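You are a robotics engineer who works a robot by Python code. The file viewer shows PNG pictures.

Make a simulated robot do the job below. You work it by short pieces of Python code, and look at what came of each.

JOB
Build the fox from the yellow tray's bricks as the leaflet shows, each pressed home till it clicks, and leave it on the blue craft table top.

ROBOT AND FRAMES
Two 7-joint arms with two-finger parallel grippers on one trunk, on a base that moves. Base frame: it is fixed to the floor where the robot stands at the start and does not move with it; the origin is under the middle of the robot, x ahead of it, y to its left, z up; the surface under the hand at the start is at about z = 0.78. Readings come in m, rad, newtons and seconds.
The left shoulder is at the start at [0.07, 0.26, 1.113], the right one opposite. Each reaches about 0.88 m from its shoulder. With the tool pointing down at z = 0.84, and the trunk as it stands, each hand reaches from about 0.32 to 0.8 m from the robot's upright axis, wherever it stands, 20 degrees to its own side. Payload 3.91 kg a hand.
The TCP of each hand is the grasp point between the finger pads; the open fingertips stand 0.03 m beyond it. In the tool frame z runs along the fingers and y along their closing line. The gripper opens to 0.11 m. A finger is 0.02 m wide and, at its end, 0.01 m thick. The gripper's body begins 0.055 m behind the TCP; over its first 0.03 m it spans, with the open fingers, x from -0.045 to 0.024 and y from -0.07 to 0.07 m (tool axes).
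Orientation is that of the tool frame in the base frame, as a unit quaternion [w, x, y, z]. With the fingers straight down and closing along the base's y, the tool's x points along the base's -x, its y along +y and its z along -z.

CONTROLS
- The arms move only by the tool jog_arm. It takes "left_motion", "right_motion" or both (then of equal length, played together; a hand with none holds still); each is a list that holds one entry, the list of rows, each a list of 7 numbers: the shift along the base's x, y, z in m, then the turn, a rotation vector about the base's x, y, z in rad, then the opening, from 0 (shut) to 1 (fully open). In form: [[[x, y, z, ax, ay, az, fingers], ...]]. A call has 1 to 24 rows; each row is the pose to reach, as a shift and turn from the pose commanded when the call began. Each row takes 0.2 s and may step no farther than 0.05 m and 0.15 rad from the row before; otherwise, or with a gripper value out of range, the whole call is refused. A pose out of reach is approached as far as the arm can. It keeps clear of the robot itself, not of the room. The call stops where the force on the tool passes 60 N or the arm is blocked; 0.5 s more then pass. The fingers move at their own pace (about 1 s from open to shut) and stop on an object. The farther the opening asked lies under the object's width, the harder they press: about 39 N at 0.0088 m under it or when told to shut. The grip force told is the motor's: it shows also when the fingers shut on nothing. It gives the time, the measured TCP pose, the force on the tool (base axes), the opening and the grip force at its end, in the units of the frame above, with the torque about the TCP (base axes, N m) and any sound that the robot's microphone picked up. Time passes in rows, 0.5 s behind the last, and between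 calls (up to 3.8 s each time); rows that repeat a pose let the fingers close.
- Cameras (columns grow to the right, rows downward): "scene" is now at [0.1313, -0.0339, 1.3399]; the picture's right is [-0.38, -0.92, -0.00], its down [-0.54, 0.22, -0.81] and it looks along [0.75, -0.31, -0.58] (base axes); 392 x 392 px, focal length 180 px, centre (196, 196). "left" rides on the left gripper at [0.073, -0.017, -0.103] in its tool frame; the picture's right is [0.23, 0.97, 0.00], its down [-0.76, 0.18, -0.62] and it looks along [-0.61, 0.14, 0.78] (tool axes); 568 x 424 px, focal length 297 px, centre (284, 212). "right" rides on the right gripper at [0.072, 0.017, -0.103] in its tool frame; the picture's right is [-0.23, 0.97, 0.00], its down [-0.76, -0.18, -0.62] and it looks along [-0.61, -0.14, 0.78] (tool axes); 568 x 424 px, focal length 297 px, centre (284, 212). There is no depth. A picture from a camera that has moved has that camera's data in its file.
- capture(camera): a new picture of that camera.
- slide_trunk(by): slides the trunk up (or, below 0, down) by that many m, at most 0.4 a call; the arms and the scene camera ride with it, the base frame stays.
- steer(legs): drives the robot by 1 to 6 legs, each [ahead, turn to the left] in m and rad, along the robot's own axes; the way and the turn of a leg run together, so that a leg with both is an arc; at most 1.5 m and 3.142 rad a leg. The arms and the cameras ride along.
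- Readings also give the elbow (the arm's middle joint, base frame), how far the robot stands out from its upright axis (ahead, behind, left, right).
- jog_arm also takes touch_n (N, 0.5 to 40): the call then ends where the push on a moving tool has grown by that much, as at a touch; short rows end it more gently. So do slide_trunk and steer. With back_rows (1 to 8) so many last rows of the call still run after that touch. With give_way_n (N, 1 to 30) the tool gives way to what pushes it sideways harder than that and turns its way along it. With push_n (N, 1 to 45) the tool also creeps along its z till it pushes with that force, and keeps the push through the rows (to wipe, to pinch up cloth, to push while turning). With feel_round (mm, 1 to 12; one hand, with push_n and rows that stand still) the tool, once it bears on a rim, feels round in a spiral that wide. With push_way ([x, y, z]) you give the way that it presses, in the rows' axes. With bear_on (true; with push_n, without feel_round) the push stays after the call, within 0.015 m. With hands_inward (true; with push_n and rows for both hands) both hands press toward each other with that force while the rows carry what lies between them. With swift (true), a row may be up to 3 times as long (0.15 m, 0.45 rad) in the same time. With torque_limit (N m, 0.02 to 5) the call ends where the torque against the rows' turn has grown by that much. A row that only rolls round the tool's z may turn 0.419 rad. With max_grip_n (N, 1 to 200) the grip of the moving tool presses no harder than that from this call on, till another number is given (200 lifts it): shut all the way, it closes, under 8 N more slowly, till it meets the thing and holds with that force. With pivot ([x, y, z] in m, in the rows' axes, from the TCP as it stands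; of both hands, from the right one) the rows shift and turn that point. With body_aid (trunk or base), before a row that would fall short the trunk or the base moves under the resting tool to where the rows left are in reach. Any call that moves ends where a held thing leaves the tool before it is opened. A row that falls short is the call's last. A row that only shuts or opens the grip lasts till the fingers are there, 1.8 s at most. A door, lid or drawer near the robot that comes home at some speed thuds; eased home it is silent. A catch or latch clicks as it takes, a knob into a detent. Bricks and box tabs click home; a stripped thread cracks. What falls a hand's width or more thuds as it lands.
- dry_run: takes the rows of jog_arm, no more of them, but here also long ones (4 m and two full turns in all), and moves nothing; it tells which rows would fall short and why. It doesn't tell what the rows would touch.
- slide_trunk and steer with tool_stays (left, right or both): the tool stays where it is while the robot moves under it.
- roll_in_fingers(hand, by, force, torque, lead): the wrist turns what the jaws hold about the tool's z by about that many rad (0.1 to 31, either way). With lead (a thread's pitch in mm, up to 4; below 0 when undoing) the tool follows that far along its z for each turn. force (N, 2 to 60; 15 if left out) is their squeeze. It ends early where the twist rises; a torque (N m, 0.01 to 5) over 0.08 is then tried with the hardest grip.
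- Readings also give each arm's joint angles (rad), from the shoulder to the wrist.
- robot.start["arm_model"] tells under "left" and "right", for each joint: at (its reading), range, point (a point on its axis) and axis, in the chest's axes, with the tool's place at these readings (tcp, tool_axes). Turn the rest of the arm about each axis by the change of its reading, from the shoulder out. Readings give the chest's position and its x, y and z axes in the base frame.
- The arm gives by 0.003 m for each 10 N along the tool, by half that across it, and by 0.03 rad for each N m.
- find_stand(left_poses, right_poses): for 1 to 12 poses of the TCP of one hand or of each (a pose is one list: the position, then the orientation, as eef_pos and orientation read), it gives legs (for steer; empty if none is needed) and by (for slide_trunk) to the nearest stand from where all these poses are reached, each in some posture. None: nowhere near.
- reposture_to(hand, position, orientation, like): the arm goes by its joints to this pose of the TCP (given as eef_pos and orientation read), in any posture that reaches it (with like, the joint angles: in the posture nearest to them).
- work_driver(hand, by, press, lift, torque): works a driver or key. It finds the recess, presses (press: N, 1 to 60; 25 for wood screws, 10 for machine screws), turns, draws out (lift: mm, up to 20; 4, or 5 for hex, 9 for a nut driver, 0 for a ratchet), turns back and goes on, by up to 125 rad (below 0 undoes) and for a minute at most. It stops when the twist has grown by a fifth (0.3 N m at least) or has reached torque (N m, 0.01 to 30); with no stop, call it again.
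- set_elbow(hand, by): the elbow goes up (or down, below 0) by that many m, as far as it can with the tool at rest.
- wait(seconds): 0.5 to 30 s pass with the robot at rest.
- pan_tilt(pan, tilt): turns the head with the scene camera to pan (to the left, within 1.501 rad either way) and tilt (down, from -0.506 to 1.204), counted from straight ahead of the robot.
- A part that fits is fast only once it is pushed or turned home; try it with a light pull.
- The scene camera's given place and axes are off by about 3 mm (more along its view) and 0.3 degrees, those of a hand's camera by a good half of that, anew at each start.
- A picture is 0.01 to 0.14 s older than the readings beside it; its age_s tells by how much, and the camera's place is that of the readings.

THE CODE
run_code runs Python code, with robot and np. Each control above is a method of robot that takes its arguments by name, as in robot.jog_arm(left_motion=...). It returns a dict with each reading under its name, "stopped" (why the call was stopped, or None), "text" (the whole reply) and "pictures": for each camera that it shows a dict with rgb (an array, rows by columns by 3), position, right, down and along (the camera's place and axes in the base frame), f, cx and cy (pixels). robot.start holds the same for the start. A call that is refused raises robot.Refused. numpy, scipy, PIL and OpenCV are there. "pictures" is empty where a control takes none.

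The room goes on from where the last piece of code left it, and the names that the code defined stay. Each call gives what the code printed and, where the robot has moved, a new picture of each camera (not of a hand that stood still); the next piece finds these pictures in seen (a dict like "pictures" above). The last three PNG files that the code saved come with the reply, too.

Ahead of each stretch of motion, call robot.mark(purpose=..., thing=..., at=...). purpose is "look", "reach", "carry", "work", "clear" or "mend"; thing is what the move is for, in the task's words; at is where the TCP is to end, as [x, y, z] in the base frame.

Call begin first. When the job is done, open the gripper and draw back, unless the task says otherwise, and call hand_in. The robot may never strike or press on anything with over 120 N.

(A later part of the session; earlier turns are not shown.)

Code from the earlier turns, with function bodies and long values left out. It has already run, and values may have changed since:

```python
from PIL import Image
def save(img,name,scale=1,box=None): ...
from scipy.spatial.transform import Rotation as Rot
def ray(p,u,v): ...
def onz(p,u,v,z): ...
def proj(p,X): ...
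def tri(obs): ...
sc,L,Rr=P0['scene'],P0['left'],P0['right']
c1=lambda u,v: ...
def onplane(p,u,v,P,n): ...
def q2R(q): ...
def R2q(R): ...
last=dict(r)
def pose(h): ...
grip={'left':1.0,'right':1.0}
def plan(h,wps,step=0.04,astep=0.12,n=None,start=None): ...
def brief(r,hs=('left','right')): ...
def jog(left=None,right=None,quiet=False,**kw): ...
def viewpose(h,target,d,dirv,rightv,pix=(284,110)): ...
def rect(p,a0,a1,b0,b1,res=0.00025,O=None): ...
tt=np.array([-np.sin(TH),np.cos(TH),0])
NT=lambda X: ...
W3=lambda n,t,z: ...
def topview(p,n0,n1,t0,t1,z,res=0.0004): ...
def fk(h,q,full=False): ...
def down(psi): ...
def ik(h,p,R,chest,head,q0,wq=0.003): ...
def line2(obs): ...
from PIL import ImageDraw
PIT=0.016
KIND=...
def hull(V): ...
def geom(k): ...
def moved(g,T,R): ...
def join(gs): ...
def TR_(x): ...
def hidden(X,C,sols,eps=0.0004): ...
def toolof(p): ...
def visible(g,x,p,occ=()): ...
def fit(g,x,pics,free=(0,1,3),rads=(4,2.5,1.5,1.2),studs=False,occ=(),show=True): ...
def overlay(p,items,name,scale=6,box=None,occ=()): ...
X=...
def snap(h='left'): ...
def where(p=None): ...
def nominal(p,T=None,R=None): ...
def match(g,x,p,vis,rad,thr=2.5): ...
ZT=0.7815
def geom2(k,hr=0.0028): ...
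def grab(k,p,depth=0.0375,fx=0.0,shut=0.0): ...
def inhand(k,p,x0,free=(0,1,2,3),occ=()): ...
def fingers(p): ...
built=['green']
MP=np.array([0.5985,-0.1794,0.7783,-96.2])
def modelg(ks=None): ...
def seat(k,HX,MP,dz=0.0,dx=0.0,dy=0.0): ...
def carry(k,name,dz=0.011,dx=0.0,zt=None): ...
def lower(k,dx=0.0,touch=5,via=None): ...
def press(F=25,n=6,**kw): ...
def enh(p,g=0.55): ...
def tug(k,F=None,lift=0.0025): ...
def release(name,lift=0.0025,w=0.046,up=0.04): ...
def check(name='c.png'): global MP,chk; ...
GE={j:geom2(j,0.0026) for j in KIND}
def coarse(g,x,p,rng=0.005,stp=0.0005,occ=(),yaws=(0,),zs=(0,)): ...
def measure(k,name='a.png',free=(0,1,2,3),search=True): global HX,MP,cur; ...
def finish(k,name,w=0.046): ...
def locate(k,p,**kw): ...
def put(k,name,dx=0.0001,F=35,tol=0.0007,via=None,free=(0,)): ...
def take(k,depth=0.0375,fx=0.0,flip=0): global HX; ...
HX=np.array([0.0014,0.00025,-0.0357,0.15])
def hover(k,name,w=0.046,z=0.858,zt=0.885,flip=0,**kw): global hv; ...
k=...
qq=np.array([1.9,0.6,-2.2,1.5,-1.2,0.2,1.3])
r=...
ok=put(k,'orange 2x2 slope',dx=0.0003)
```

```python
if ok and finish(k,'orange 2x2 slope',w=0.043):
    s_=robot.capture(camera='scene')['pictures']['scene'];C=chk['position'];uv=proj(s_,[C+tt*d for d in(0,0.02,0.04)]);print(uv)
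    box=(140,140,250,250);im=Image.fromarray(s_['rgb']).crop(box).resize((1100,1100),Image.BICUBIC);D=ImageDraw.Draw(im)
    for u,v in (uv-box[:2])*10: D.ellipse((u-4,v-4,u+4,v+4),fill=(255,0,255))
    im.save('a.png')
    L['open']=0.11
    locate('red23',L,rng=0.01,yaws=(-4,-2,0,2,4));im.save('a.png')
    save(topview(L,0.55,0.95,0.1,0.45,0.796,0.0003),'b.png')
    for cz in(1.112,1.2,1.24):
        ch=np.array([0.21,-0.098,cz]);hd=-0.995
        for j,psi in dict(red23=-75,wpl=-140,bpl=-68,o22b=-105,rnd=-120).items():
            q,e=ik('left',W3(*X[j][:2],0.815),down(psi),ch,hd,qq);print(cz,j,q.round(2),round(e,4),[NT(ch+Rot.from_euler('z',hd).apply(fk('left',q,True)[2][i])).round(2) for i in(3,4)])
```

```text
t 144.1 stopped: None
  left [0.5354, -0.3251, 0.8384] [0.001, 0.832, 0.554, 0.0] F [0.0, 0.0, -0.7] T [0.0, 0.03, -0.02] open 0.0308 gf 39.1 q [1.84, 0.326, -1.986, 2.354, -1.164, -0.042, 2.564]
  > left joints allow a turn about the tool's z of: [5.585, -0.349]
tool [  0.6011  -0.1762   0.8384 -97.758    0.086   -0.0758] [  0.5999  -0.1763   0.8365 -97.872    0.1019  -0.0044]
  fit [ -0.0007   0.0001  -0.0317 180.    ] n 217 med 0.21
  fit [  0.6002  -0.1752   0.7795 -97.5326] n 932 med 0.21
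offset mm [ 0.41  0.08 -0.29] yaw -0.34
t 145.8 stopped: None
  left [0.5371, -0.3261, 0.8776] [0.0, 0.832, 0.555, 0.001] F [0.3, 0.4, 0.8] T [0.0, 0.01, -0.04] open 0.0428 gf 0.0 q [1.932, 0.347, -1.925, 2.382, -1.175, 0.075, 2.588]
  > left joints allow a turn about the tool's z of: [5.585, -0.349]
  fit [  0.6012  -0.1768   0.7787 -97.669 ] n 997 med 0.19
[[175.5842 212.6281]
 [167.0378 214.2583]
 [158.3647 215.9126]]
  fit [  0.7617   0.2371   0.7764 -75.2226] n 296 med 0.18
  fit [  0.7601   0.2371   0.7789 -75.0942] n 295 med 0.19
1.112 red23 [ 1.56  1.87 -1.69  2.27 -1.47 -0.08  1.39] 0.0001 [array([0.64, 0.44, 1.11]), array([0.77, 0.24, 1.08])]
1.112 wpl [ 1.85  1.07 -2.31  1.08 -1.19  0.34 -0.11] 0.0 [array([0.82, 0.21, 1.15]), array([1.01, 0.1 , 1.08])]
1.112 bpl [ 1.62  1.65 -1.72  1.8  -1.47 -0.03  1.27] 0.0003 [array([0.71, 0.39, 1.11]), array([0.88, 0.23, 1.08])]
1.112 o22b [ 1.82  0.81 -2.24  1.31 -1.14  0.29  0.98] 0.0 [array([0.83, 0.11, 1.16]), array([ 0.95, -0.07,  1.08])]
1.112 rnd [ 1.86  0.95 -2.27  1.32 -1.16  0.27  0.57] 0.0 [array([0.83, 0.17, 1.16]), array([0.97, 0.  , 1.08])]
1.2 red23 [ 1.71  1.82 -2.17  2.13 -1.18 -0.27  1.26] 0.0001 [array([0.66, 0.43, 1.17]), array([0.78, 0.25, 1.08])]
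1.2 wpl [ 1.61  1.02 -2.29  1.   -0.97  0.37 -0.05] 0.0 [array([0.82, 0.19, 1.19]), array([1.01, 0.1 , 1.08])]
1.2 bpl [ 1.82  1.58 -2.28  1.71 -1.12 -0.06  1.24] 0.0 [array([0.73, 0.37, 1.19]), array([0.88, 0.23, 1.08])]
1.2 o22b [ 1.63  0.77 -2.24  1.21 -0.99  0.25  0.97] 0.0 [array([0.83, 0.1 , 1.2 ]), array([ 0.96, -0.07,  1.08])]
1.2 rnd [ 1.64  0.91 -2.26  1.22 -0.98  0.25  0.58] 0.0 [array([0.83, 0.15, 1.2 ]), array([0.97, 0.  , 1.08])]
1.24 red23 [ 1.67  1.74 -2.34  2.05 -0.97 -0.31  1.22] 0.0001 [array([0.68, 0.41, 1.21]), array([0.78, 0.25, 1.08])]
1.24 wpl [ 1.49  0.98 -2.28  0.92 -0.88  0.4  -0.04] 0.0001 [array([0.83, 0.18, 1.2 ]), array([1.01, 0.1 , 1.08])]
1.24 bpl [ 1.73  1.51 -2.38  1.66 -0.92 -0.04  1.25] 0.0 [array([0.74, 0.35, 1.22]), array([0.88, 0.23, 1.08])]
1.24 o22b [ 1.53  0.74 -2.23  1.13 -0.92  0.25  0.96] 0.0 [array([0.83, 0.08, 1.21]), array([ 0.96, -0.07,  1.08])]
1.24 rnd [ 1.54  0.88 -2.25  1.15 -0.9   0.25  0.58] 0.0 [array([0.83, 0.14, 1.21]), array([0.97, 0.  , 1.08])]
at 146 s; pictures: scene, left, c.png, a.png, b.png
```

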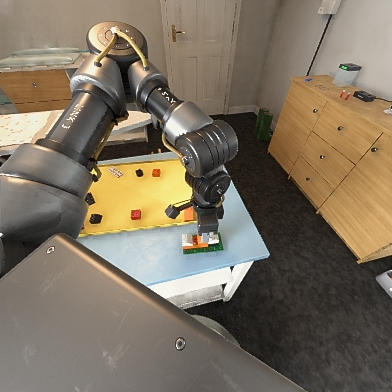

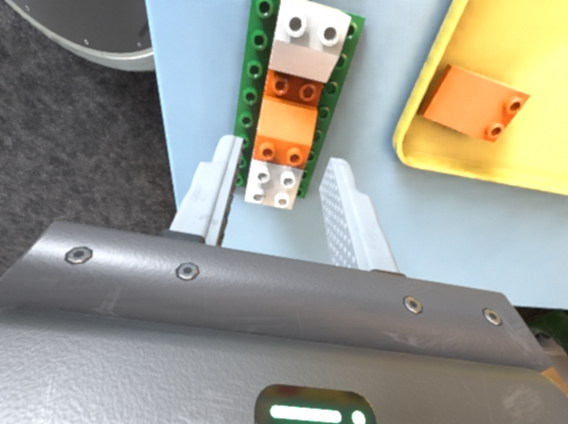

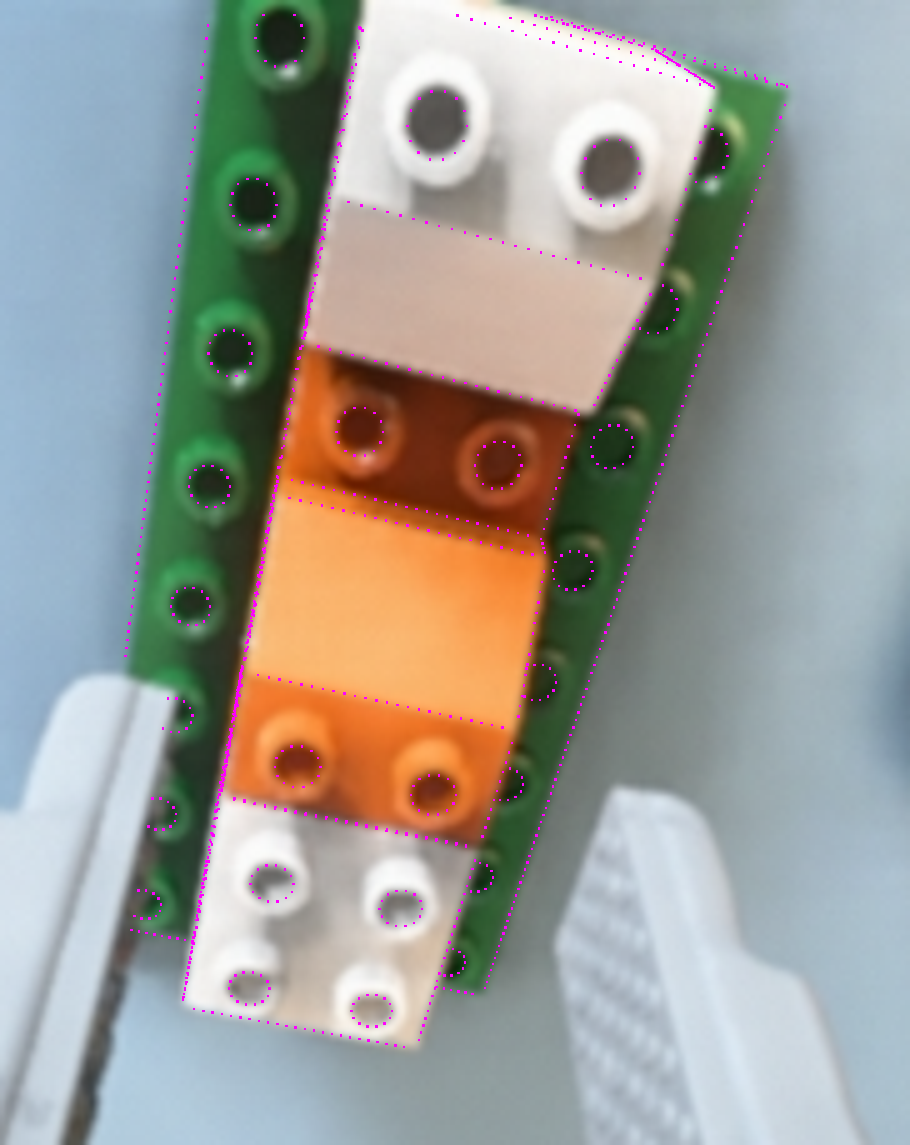

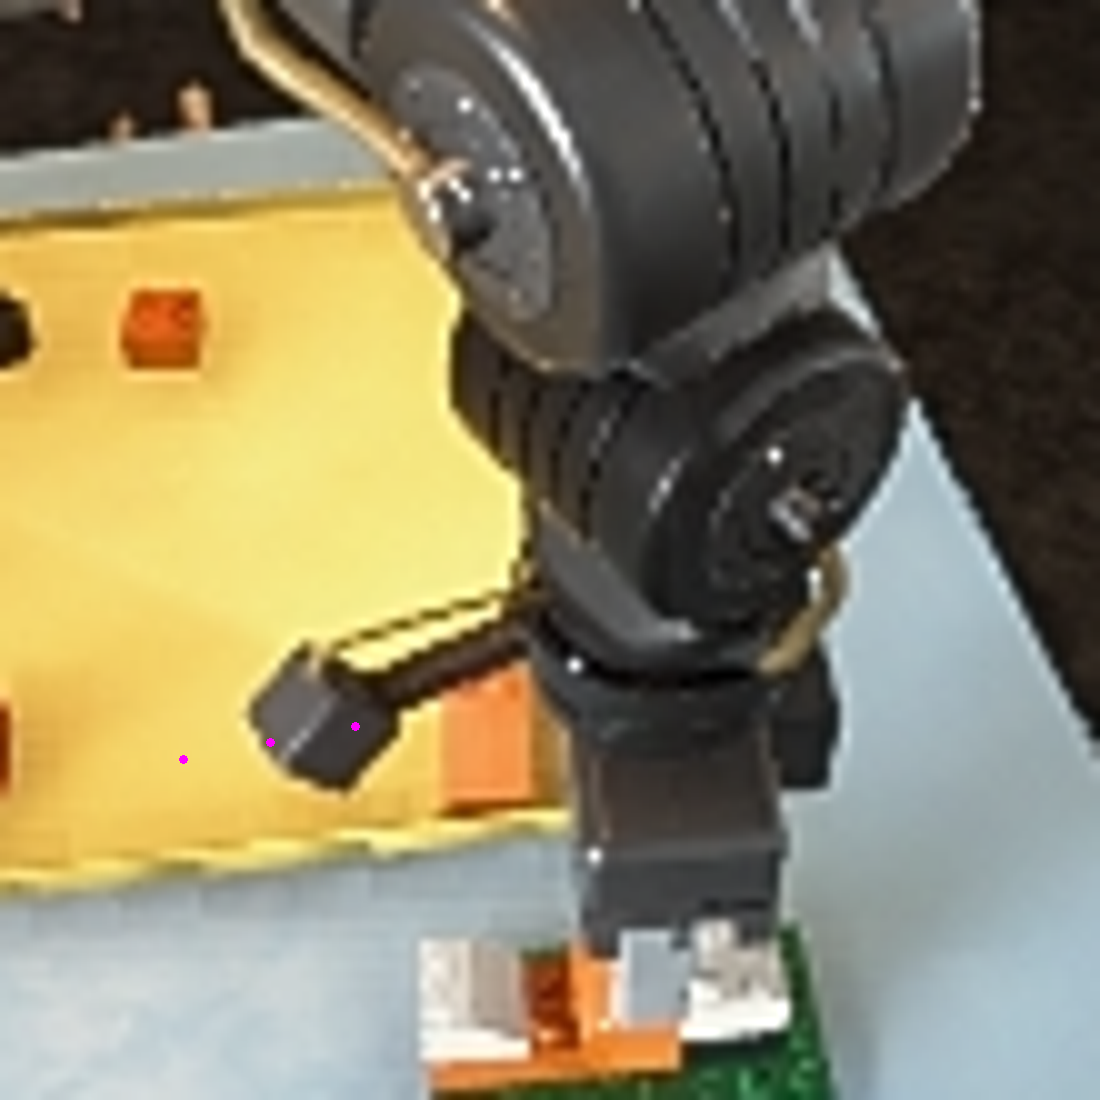

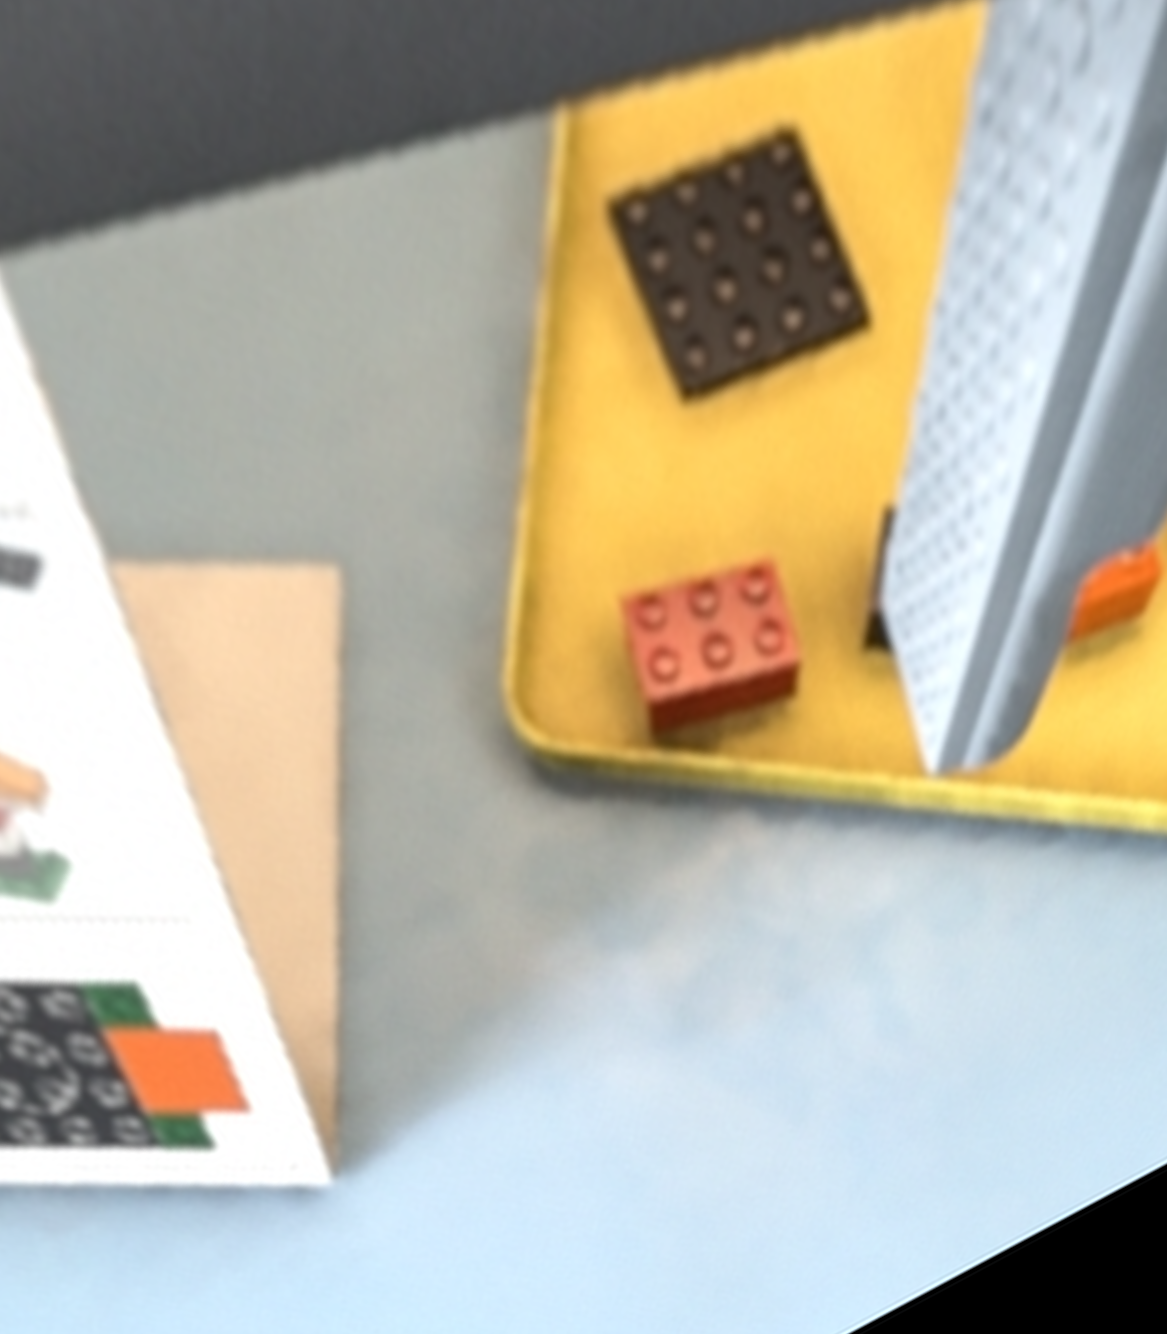

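```python
k='red23';X[k]=np.array([0.758,0.2355,ZT,-75.1])
robot.mark(purpose='reach',thing='dark red 2x3 brick',at=W3(*X[k][:2],0.818).tolist())
r=robot.slide_trunk(by=0.13,tool_stays='left');last.update(r);brief(r,['left']);print(where(),r['chest position'],NT(np.array(r['left_elbow'])))
hover(k,'dark red 2x3 brick',w=0.0398)
save(topview(hv,0.68,0.85,0.12,0.32,0.796,0.0002),'b.png')
```

```text
t 148.2 stopped: None
  left [0.5369, -0.3262, 0.8773] [0.001, 0.832, 0.554, 0.003] F [-0.6, -0.6, 0.2] T [-0.01, 0.02, -0.02] open 0.0428 gf 0.0 q [1.621, 0.297, -2.093, 2.215, -1.127, -0.257, 2.445]
[  0.6028  -0.1769   0.8773 -97.7573   0.3135   0.1821] [0.21, -0.0988, 1.2433] [ 0.7838 -0.0789  1.2476]
t 151.4 stopped: None
  left [0.792, 0.0321, 0.8574] [0.004, 0.708, 0.706, -0.002] F [-0.2, -0.4, -0.6] T [0.01, 0.02, 0.0] open 0.0399 gf 0.0 q [1.611, 1.808, -2.115, 2.143, -1.131, -0.272, 1.265]
  > left joints allow a turn about the tool's z of: [4.189, -1.745]
[  0.757    0.235    0.8574 -75.2372   0.2812  -0.4285] [  0.7566   0.235    0.8586 -75.4352   0.1807  -0.4502] [0.2097, -0.098, 1.2428] [0.6603 0.4241 1.2248]
  fit [  0.7576   0.2333   0.7826 -74.9148] n 305 med 0.21
  fit [  0.7577   0.2331   0.7821 -74.8775] n 305 med 0.22
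at 151 s; pictures: scene, right, left, a.png, b.png
```

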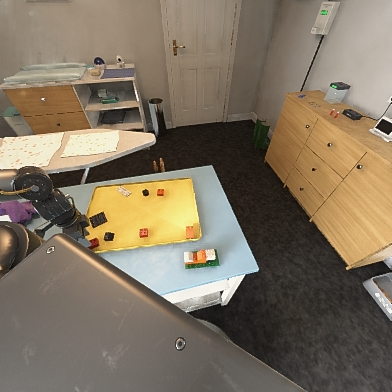

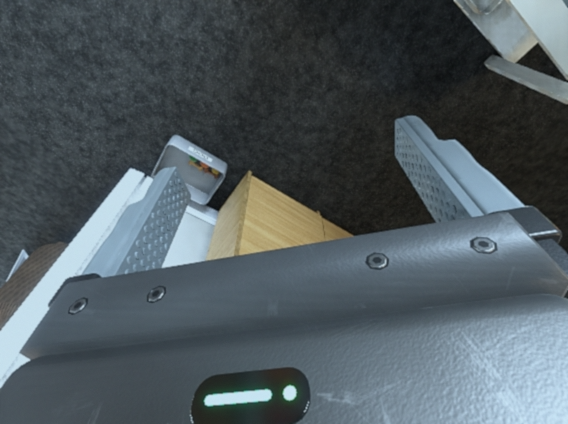

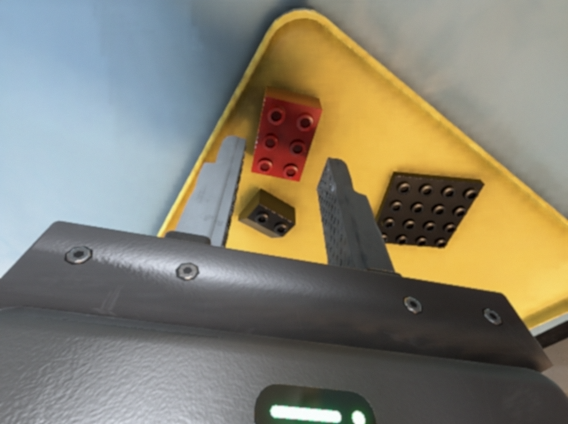

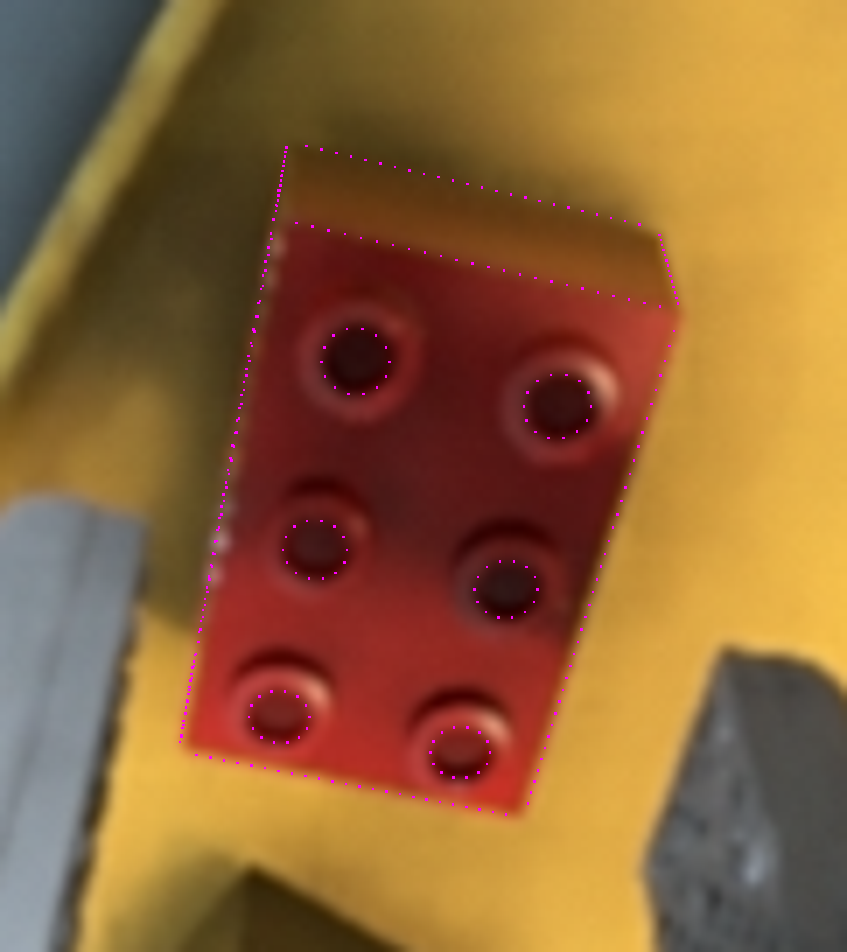

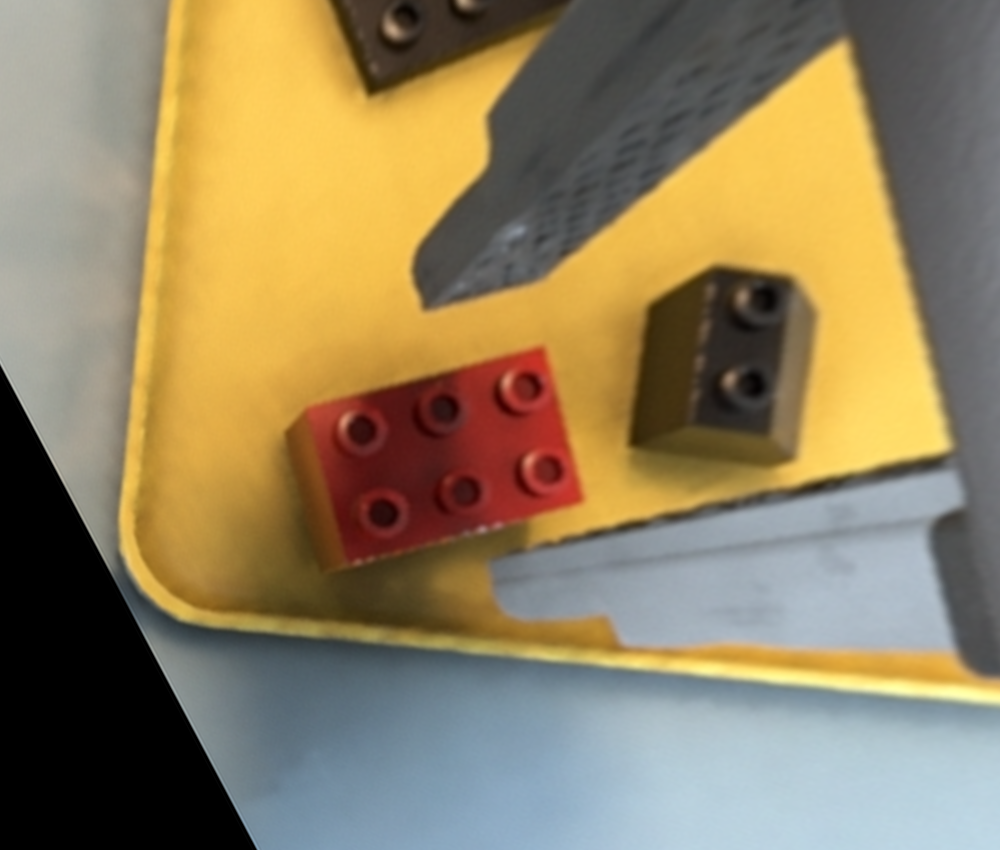

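```python
locate('bpl',hv)
X[k][:2]+=0.001*np.array([0.966,0.26])
if take(k,0.038,fx=0.004):
    r=carry(k,'dark red 2x3 brick')
    if r: e=measure(k,free=(0,));inhand(k,cur,HX)
```

```text
fit [  0.8792   0.2276   0.7826 -68.142 ] n 302 med 0.18
  fit [  0.8797   0.2276   0.7821 -68.0293] n 301 med 0.17
t 153.2 stopped: None
  left [0.7939, 0.0268, 0.8209] [-0.002, 0.705, 0.71, 0.001] F [-0.1, -0.3, -0.4] T [-0.01, 0.0, -0.03] open 0.0304 gf 39.6 q [1.466, 1.696, -2.18, 2.065, -0.92, -0.302, 1.262]
  > left joints allow a turn about the tool's z of: [4.189, -1.745]
[  0.7602   0.2304   0.8209 -74.6697  -0.1416   0.2134] [  0.7581   0.2304   0.8192 -74.8634  -0.2281   0.2038]
  fit [-0.0033  0.0002 -0.0379  0.15  ] n 290 med 0.27
  by height -0.03854999999999997
  fit [-0.0032  0.0002 -0.0381  0.15  ] n 284 med 0.24
t 157.3 stopped: None
  left [0.5227, -0.3507, 0.8718] [-0.001, 0.833, 0.553, -0.002] F [0.2, 0.3, 0.3] T [0.0, -0.01, -0.02] open 0.0304 gf 39.4 q [1.627, 0.234, -2.112, 2.128, -1.08, -0.222, 2.421]
  > left joints allow a turn about the tool's z of: [5.411, -0.524]
tool [  0.5954  -0.2042   0.8718 -97.9166  -0.2377  -0.0957] [  0.5935  -0.2041   0.8706 -98.0676  -0.2958  -0.0938]
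  fit [-0.0032  0.0002 -0.0381  0.15  ] n 298 med 0.28
  fit [  0.6     -0.1754   0.7779 -97.7546] n 554 med 0.29
offset mm [ 2.27 -2.47  9.75] yaw -0.16
  fit [-0.0035  0.0002 -0.0374  0.44  ] n 306 med 0.2
at 157 s; pictures: scene, left, b.png, a.png
```

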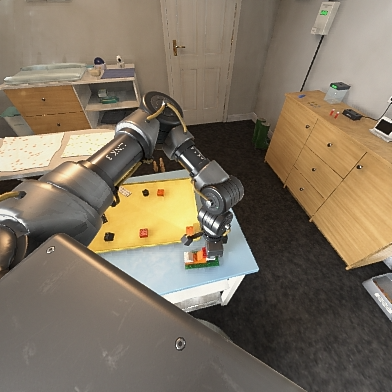

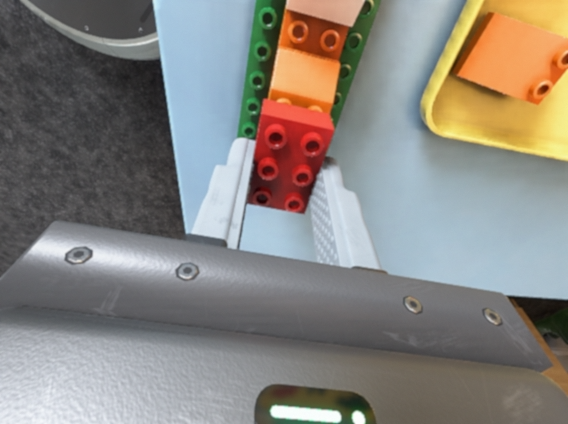

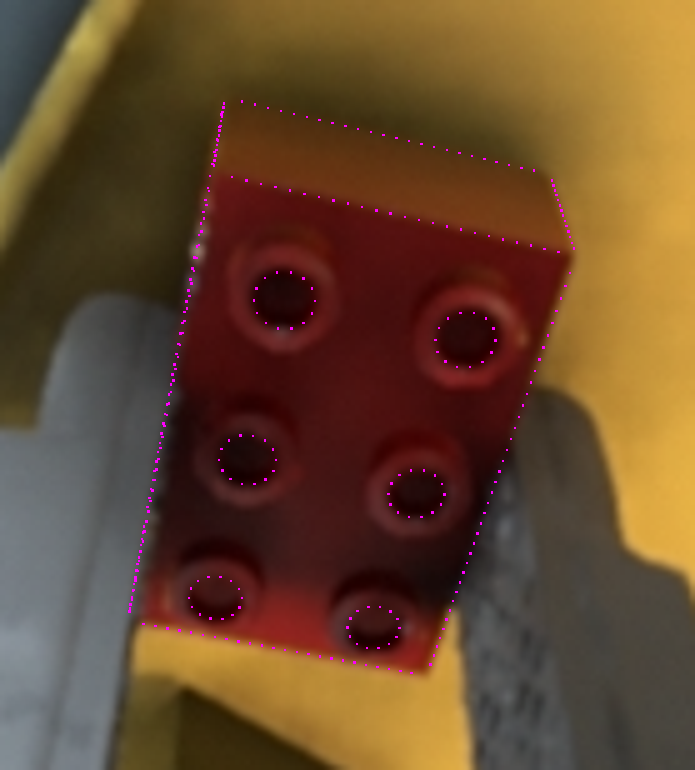

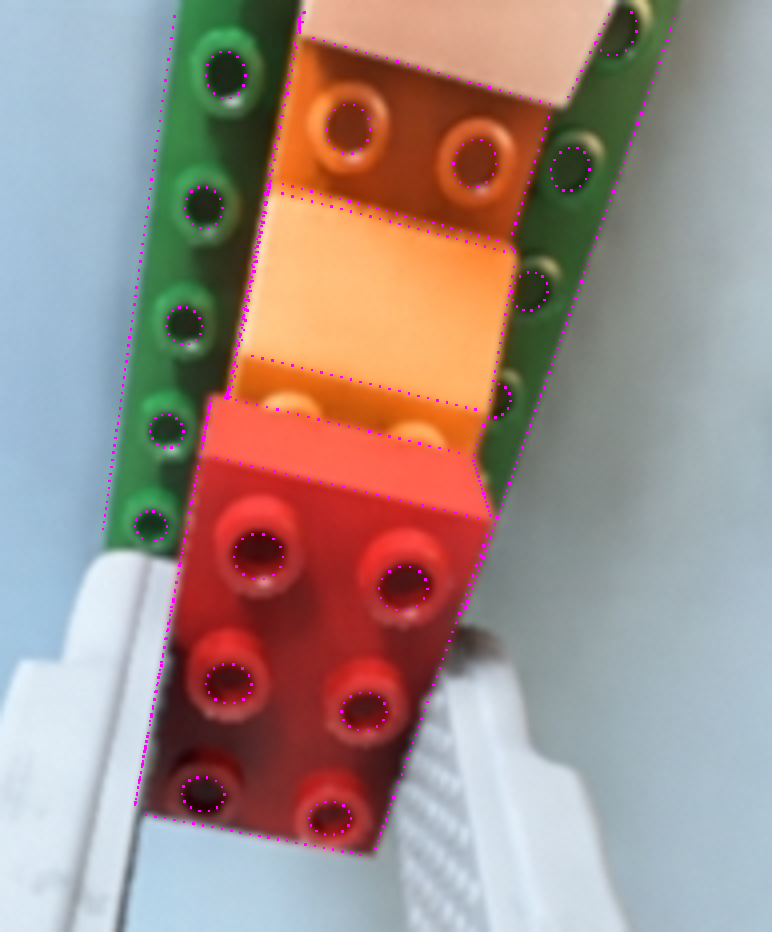

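```python
def put(k,name,dx=0.0001,F=35,tol=0.0007,via=None,free=(0,)):
    robot.mark(purpose='work',thing=name,at=seat(k,HX,MP)[0].tolist())
    r=lower(k,dx=dx,via=via);e=measure(k,free=free)
    if np.abs(e[:2]-[dx/2,0]).max()<tol and e[2]<0.0062:
        r=press(F,7);e=measure(k,'b.png',free=(0,2));return 'click' in r['text']
    print('not pressed');return False
ok=put(k,'dark red 2x3 brick',dx=0.0005,F=40)
```

```text
t 159.7 stopped: stopped in row 9 (left hand): the force on the tool changed by as much as was asked; the commanded pose now lies on the row's line, as far along as the tool got
  left [0.5252, -0.3497, 0.8643] [0.003, 0.833, 0.553, 0.0] F [-0.4, -0.2, 0.0] T [0.0, 0.02, 0.03] open 0.0304 gf 39.4 q [1.611, 0.237, -2.121, 2.119, -1.08, -0.243, 2.409]
  > left joints allow a turn about the tool's z of: [5.411, -0.524]
  > stopped in row 9 (left hand): the force on the tool changed by as much as was asked; the commanded pose now lies on the row's line, as far along as the tool got
tool [  0.5976  -0.2026   0.8643 -97.9173   0.2575  -0.2278] [  0.597   -0.2027   0.8641 -98.1473   0.1872  -0.2053]
  fit [-0.0031  0.0002 -0.0381  0.15  ] n 282 med 0.29
  fit [  0.6007  -0.1761   0.7784 -97.5819] n 706 med 0.2
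offset mm [-0.12  0.33  2.71] yaw -0.42
t 161.3 stopped: None
  left [0.526, -0.3498, 0.8604] [0.004, 0.833, 0.554, 0.001] F [3.0, 0.5, 39.3] T [0.17, 0.05, 0.04] open 0.0304 gf 39.4 q [1.597, 0.236, -2.121, 2.101, -1.082, -0.248, 2.396]
  > left_mean force: [2.33, 0.28, 27.73]
  > right_mean force: [0.05, 0.05, 0.1]
  > left joints allow a turn about the tool's z of: [5.411, -0.698]
  > heard: click
tool [  0.5983  -0.2025   0.8604 -97.822    0.4192  -0.2174] [  0.5965  -0.2015   0.8591 -98.0678   0.5312  -0.1942]
  fit [-0.0035  0.0002 -0.0373  0.15  ] n 298 med 0.2
  fit [  0.6007  -0.174    0.7781 -97.638 ] n 719 med 0.29
offset mm [ 0.38  0.1  -1.08] yaw -0.28
at 161 s; pictures: scene, left, a.png, b.png
```

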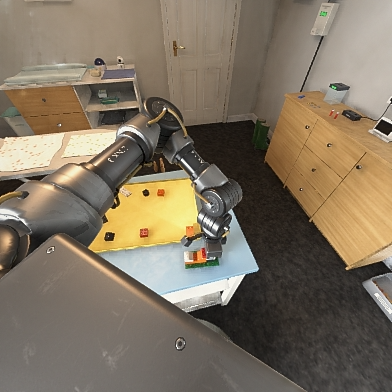

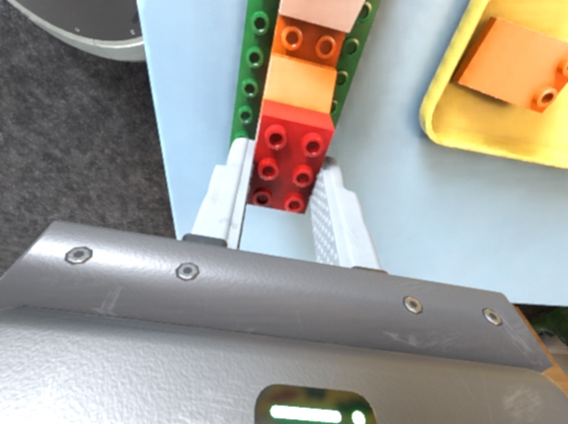

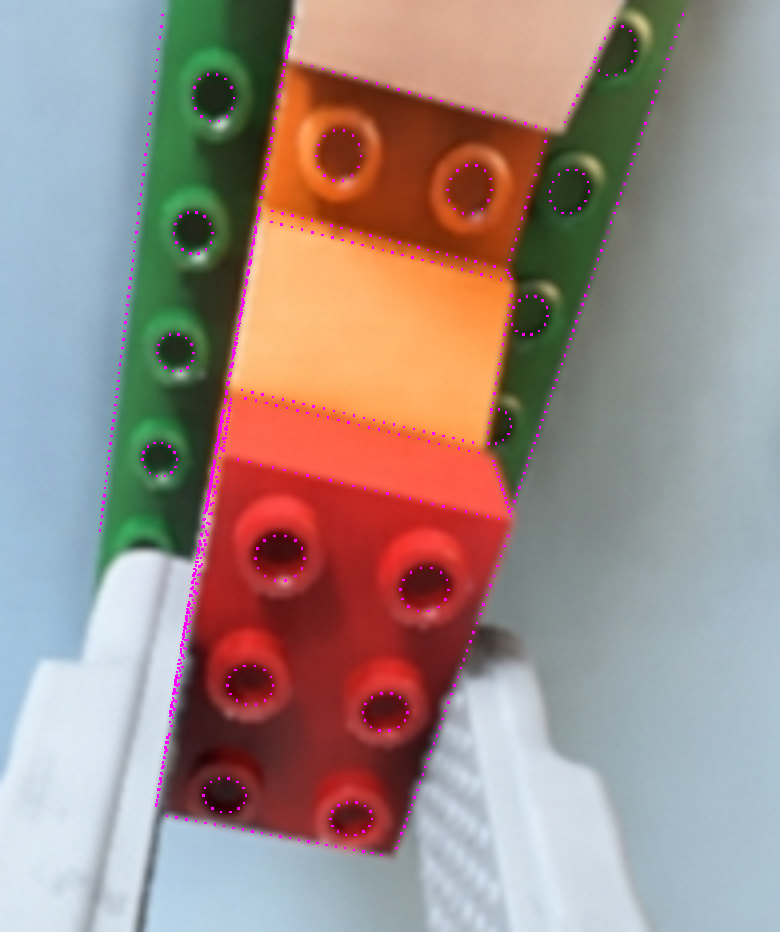

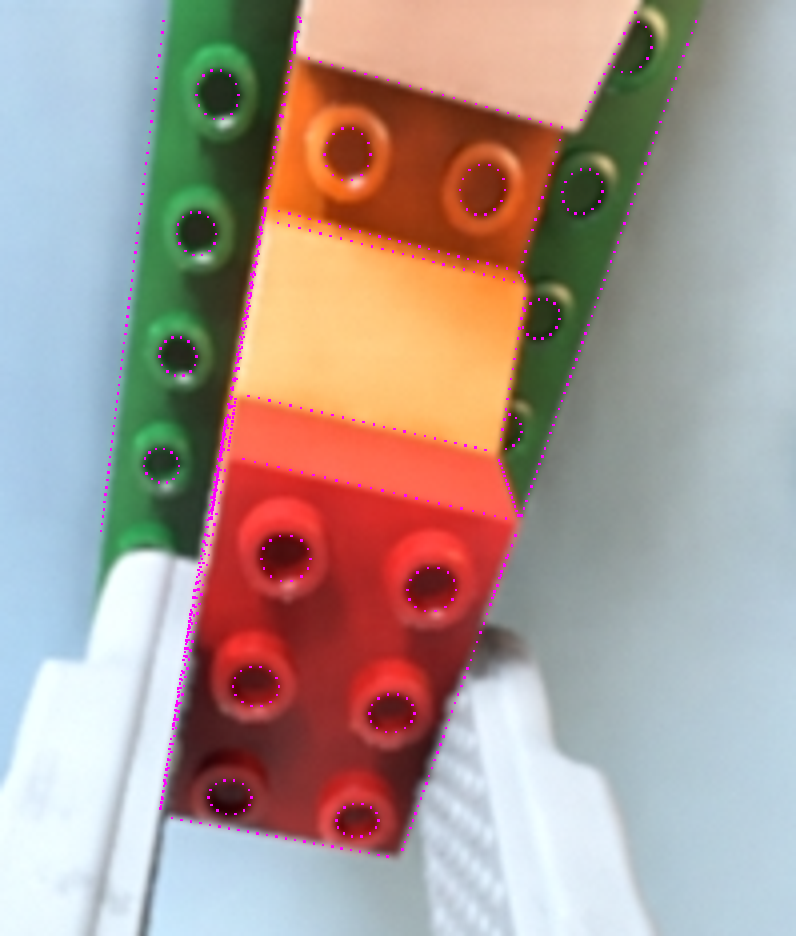

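```python
def finish(k,name,w=0.046):
    e=tug(k)
    if e[2]<0.001:
        release(name,w=w);built.append(k);check();return True
    print('NOT RELEASED');return False
def hover(k,name,w=0.046,z=0.858,zt=0.885,flip=0,fx=0,**kw):
    global hv
    x=X[k];R=down(x[3]+flip);P=W3(*x[:2],z)+R.apply([-fx,0,0]);p0,R0=pose('left');d=P-p0;d[2]=0;D=np.linalg.norm(d);d/=D;up=lambda p,z:np.r_[p[:2],z]
    rows=plan('left',[(up(p0+0.02*d,max(p0[2]+0.008,0.875)),None),(up(p0+min(0.08,D*0.6)*d,max(zt,p0[2]+0.008)),Rot.from_rotvec(0.15*(R*R0.inv()).as_rotvec())*R0),(up(P-0.02*d,zt-0.005),R,w/0.11),(P,R)],step=0.04)
    t=robot.dry_run(left_motion=[rows])['text']
    if 'every row' not in t: print(t);return None
    robot.mark(purpose='reach',thing=name,at=up(P,0.817).tolist())
    r=jog(left=rows);hv=snap();print(where(),where(hv),r['chest position'],NT(np.array(r['left_elbow'])))
    kw.setdefault('yaws',(-3,-1.5,0,1.5,3));locate(k,hv,**kw)
if ok and finish(k,'dark red 2x3 brick',w=0.042):
    k='wpl';X[k][:2]=[1.029,0.119];hover(k,'white 2x5 plate',w=0.042,fx=-0.016,z=0.85,zt=0.88)
    save(topview(hv,0.96,1.1,0.04,0.22,0.796,0.0002),'b.png')
```

```text
t 162.2 stopped: None
  left [0.5269, -0.3489, 0.8627] [0.003, 0.833, 0.553, 0.002] F [-0.5, -0.1, -0.2] T [-0.03, 0.02, -0.01] open 0.0304 gf 38.8 q [1.604, 0.237, -2.115, 2.117, -1.089, -0.244, 2.409]
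  > left joints allow a turn about the tool's z of: [5.411, -0.524]
tool [  0.599   -0.2014   0.8627 -97.9168   0.4094  -0.0561] [  0.5971  -0.2011   0.8633 -97.9606   0.3239  -0.0652]
  fit [-0.0034  0.0002 -0.0373  0.15  ] n 297 med 0.25
  fit [  0.601   -0.1736   0.7821 -97.5624] n 718 med 0.22
offset mm [ 0.39  0.16 -0.88] yaw -0.25
t 163.8 stopped: None
  left [0.5272, -0.349, 0.9028] [0.003, 0.833, 0.553, 0.002] F [0.8, 0.1, -0.7] T [0.01, -0.01, -0.04] open 0.0424 gf 0.1 q [1.688, 0.253, -2.063, 2.187, -1.127, -0.169, 2.466]
  > left joints allow a turn about the tool's z of: [5.411, -0.524]
  fit [  0.6014  -0.1752   0.7782 -97.8322] n 862 med 0.19
t 167.4 stopped: None
  left [1.0401, -0.1445, 0.8487] [-0.003, 0.976, 0.216, 0.0] F [-0.6, -0.3, 0.1] T [-0.01, 0.0, 0.01] open 0.0424 gf 0.1 q [1.504, 0.993, -2.18, 0.859, -1.019, 0.382, -0.159]
  > left joints allow a turn about the tool's z of: [2.967, -3.665]
[   1.0422    0.1283    0.8487 -140.1165   -0.1583    0.3053] [   1.0403    0.1283    0.8491 -140.4668   -0.0427    0.2082] [0.2114, -0.0984, 1.2456] [0.8272 0.18   1.2118]
  fit [   1.0271    0.119     0.7817 -140.5093] n 346 med 0.19
  fit [   1.0271    0.1189    0.7816 -140.5107] n 346 med 0.18
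at 167 s; pictures: scene, left, c.png, a.png, b.png
```

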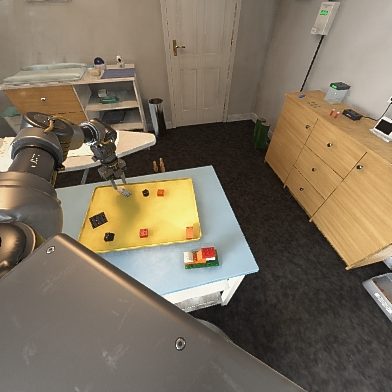

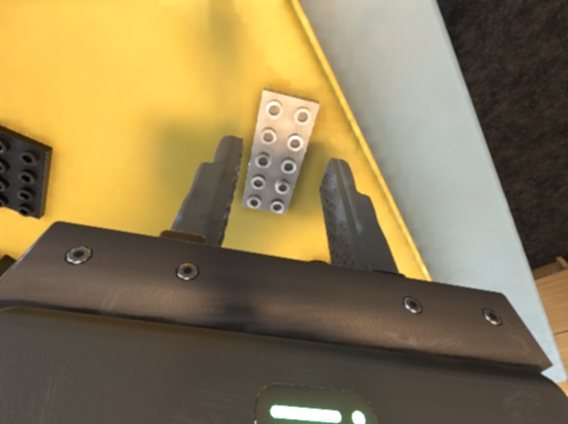

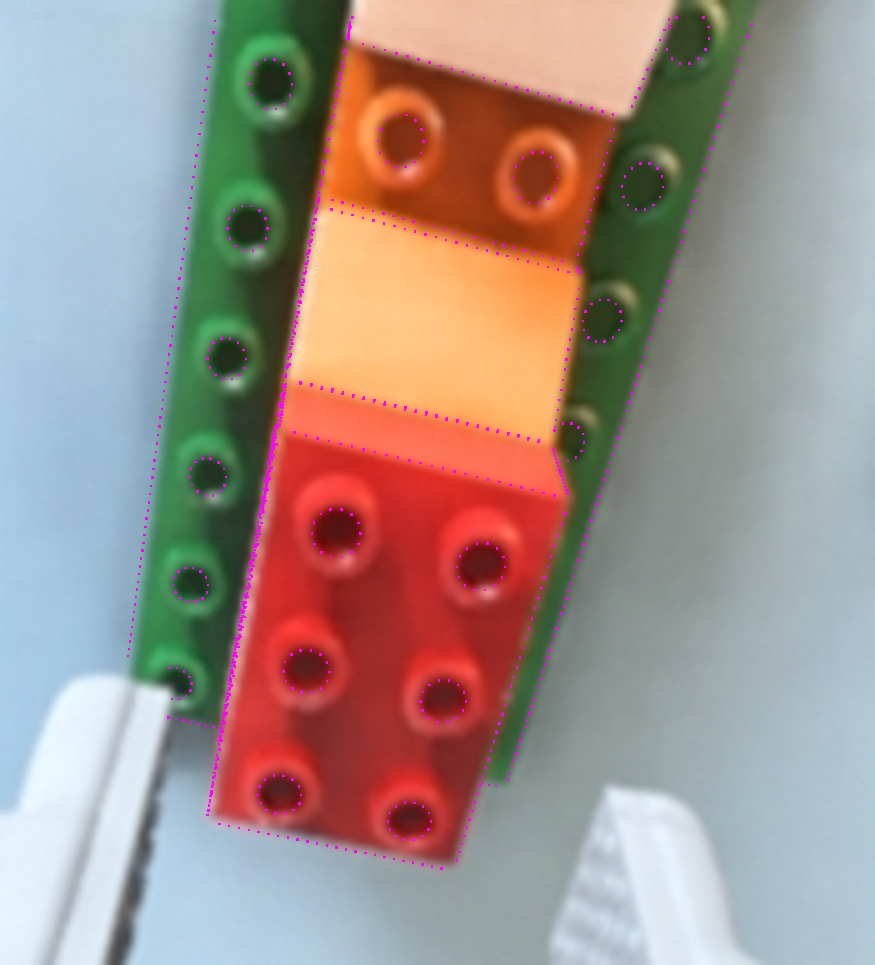

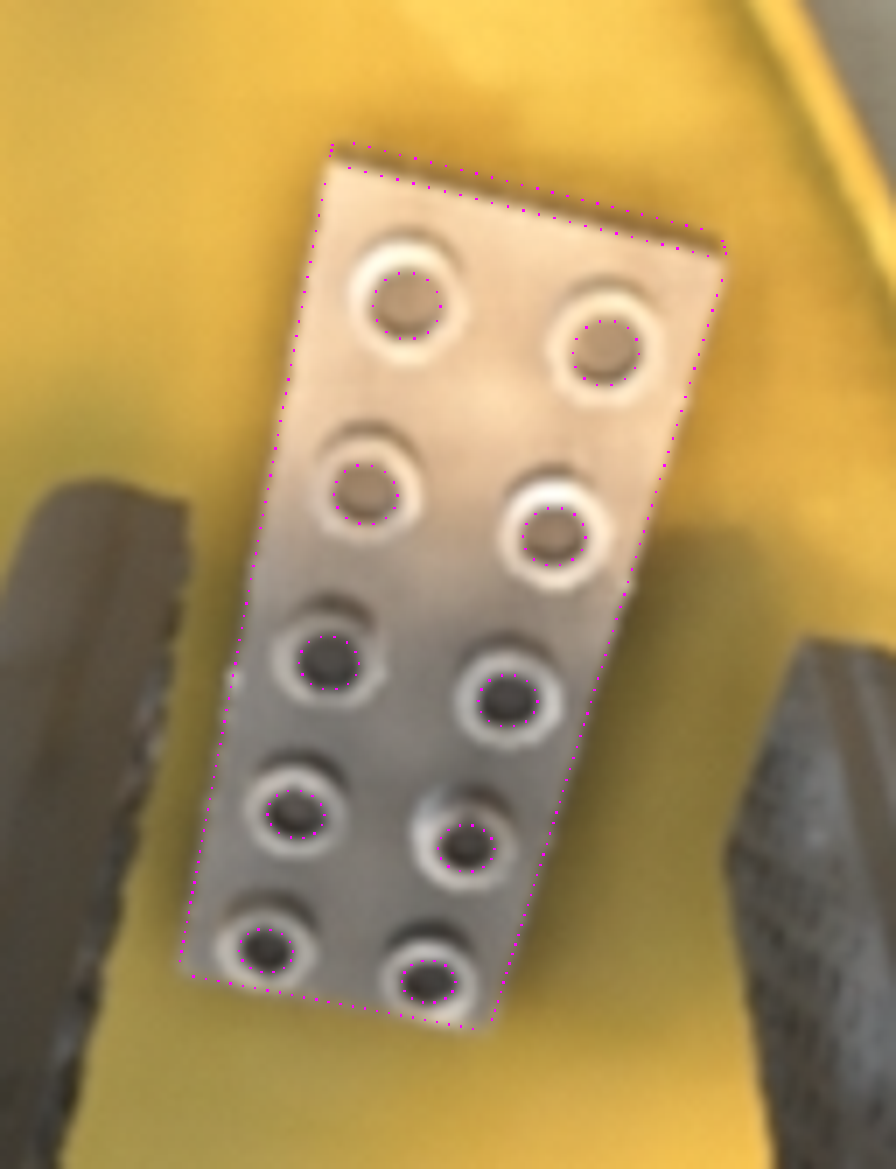

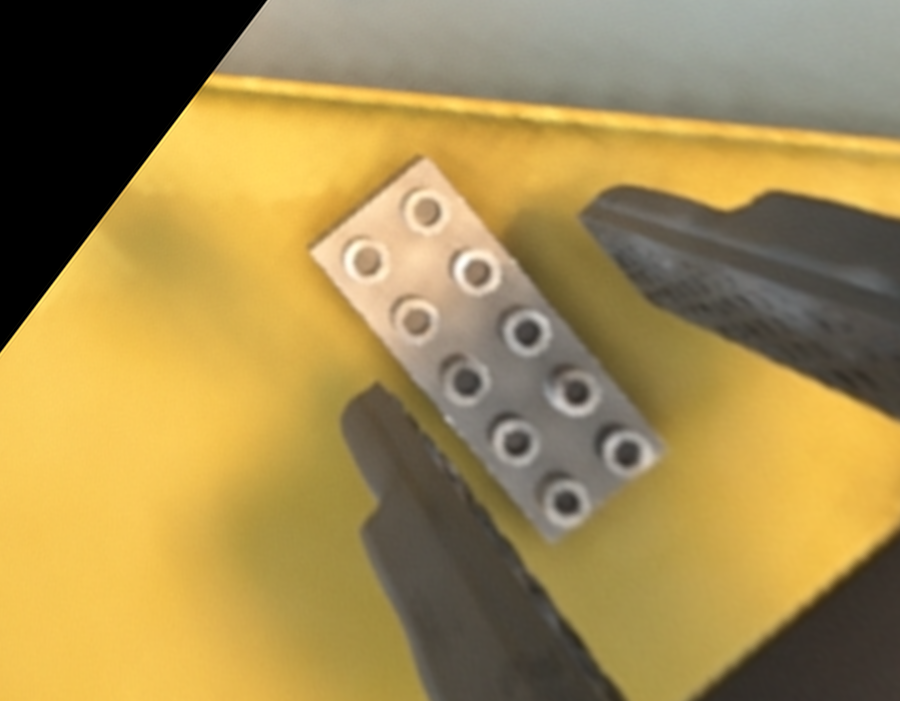

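```python
def take_plate(k,fx=0.0,back=0.001):
    global HX
    x=X[k];R=down(x[3]);c=W3(*x[:3])+R.apply([0.0005-fx,-0.0003,0]);w=KIND[k][1]*PIT
    rows=plan('left',[(c+[0,0,0.055],R),(c+[0,0,0.038],R)],step=0.006,start=toolof(hv));a=rows[-1]
    for i in range(1,8): rows.append([a[0],a[1],a[2]-0.0015*i]+a[3:])
    a=rows[-1];rows.append([a[0],a[1],a[2]+back]+a[3:])
    r=jog(left=rows,touch_n=3,back_rows=1);p=snap();print(where(),where(p))
    HX=coarse(GE[k],[0.0005-fx,0.00025,-0.033,0],nominal(p),0.003,zs=(-0.002,-0.001,0,0.001));HX=inhand(k,p,HX)
    dz=float(np.clip(HX[2]+0.0331,-0.002,0.002));dz=dz if abs(dz)>0.0005 else 0.0
    r=jog(left=([[0,0,dz,0,0,0,grip['left']]] if dz else [])+[[0,0,dz,0,0,0,(w-0.012)/0.11]]);p=snap()
    HX[1]=0.0002;HX[3]=0;HX[2]-=dz;HX=inhand(k,p,HX);overlay(nominal(p),[(GE[k],HX)],'b.png',5)
    return abs(r['left_opening']-(w-0.002))<0.0015 and r['stopped'] is None
if take_plate(k,fx=-0.016):
    r=carry(k,'white 2x5 plate')
    if r: e=measure(k,free=(0,2));inhand(k,cur,np.r_[HX,0,0],range(6))
```

```text
t 171.2 stopped: None
  left [1.0397, -0.144, 0.8143] [0.0, 0.976, 0.216, -0.002] F [-0.6, 0.2, -0.3] T [0.03, -0.02, 0.01] open 0.0424 gf 0.1 q [1.401, 0.958, -2.162, 0.782, -0.942, 0.417, -0.15]
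  > left joints allow a turn about the tool's z of: [2.967, -3.84]
  > a touch in row 13; it went on from row 14
[   1.0417    0.1286    0.8143 -140.1162   -0.2035   -0.1055] [   1.0396    0.13      0.8135 -140.4338   -0.1058   -0.1005]
  fit [ 0.0163 -0.0001 -0.0315 -0.2173] n 373 med 0.3
t 171.9 stopped: None
  left [1.0395, -0.1438, 0.8154] [0.0, 0.976, 0.216, -0.002] F [-0.2, -0.2, -0.4] T [0.0, -0.01, 0.0] open 0.0305 gf 38.9 q [1.403, 0.958, -2.162, 0.784, -0.946, 0.417, -0.152]
  > left joints allow a turn about the tool's z of: [2.967, -3.84]
  fit [ 0.0173  0.0011 -0.0344  1.1351] n 321 med 0.26
t 176.6 stopped: None
  left [0.5268, -0.3438, 0.8881] [-0.001, 0.84, 0.543, 0.001] F [0.2, 0.0, 0.4] T [-0.04, 0.06, -0.03] open 0.0305 gf 38.4 q [1.593, 0.281, -1.995, 2.173, -1.208, -0.213, 2.423]
  > left joints allow a turn about the tool's z of: [5.411, -0.524]
tool [  0.5976  -0.1965   0.8881 -99.3149  -0.0079   0.1618] [  0.5949  -0.1968   0.8878 -99.434   -0.0705   0.1313]
  fit [ 0.0171  0.0011 -0.0343  1.1351] n 259 med 0.5
  fit [  0.6012  -0.1752   0.7788 -97.7789] n 726 med 0.2
offset mm [-0.63 -2.83 10.64] yaw -0.52
  fit [ 0.0167  0.0002 -0.033   0.1595  0.6221 -0.2159] n 347 med 0.2
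at 177 s; pictures: scene, left, b.png, a.png
```

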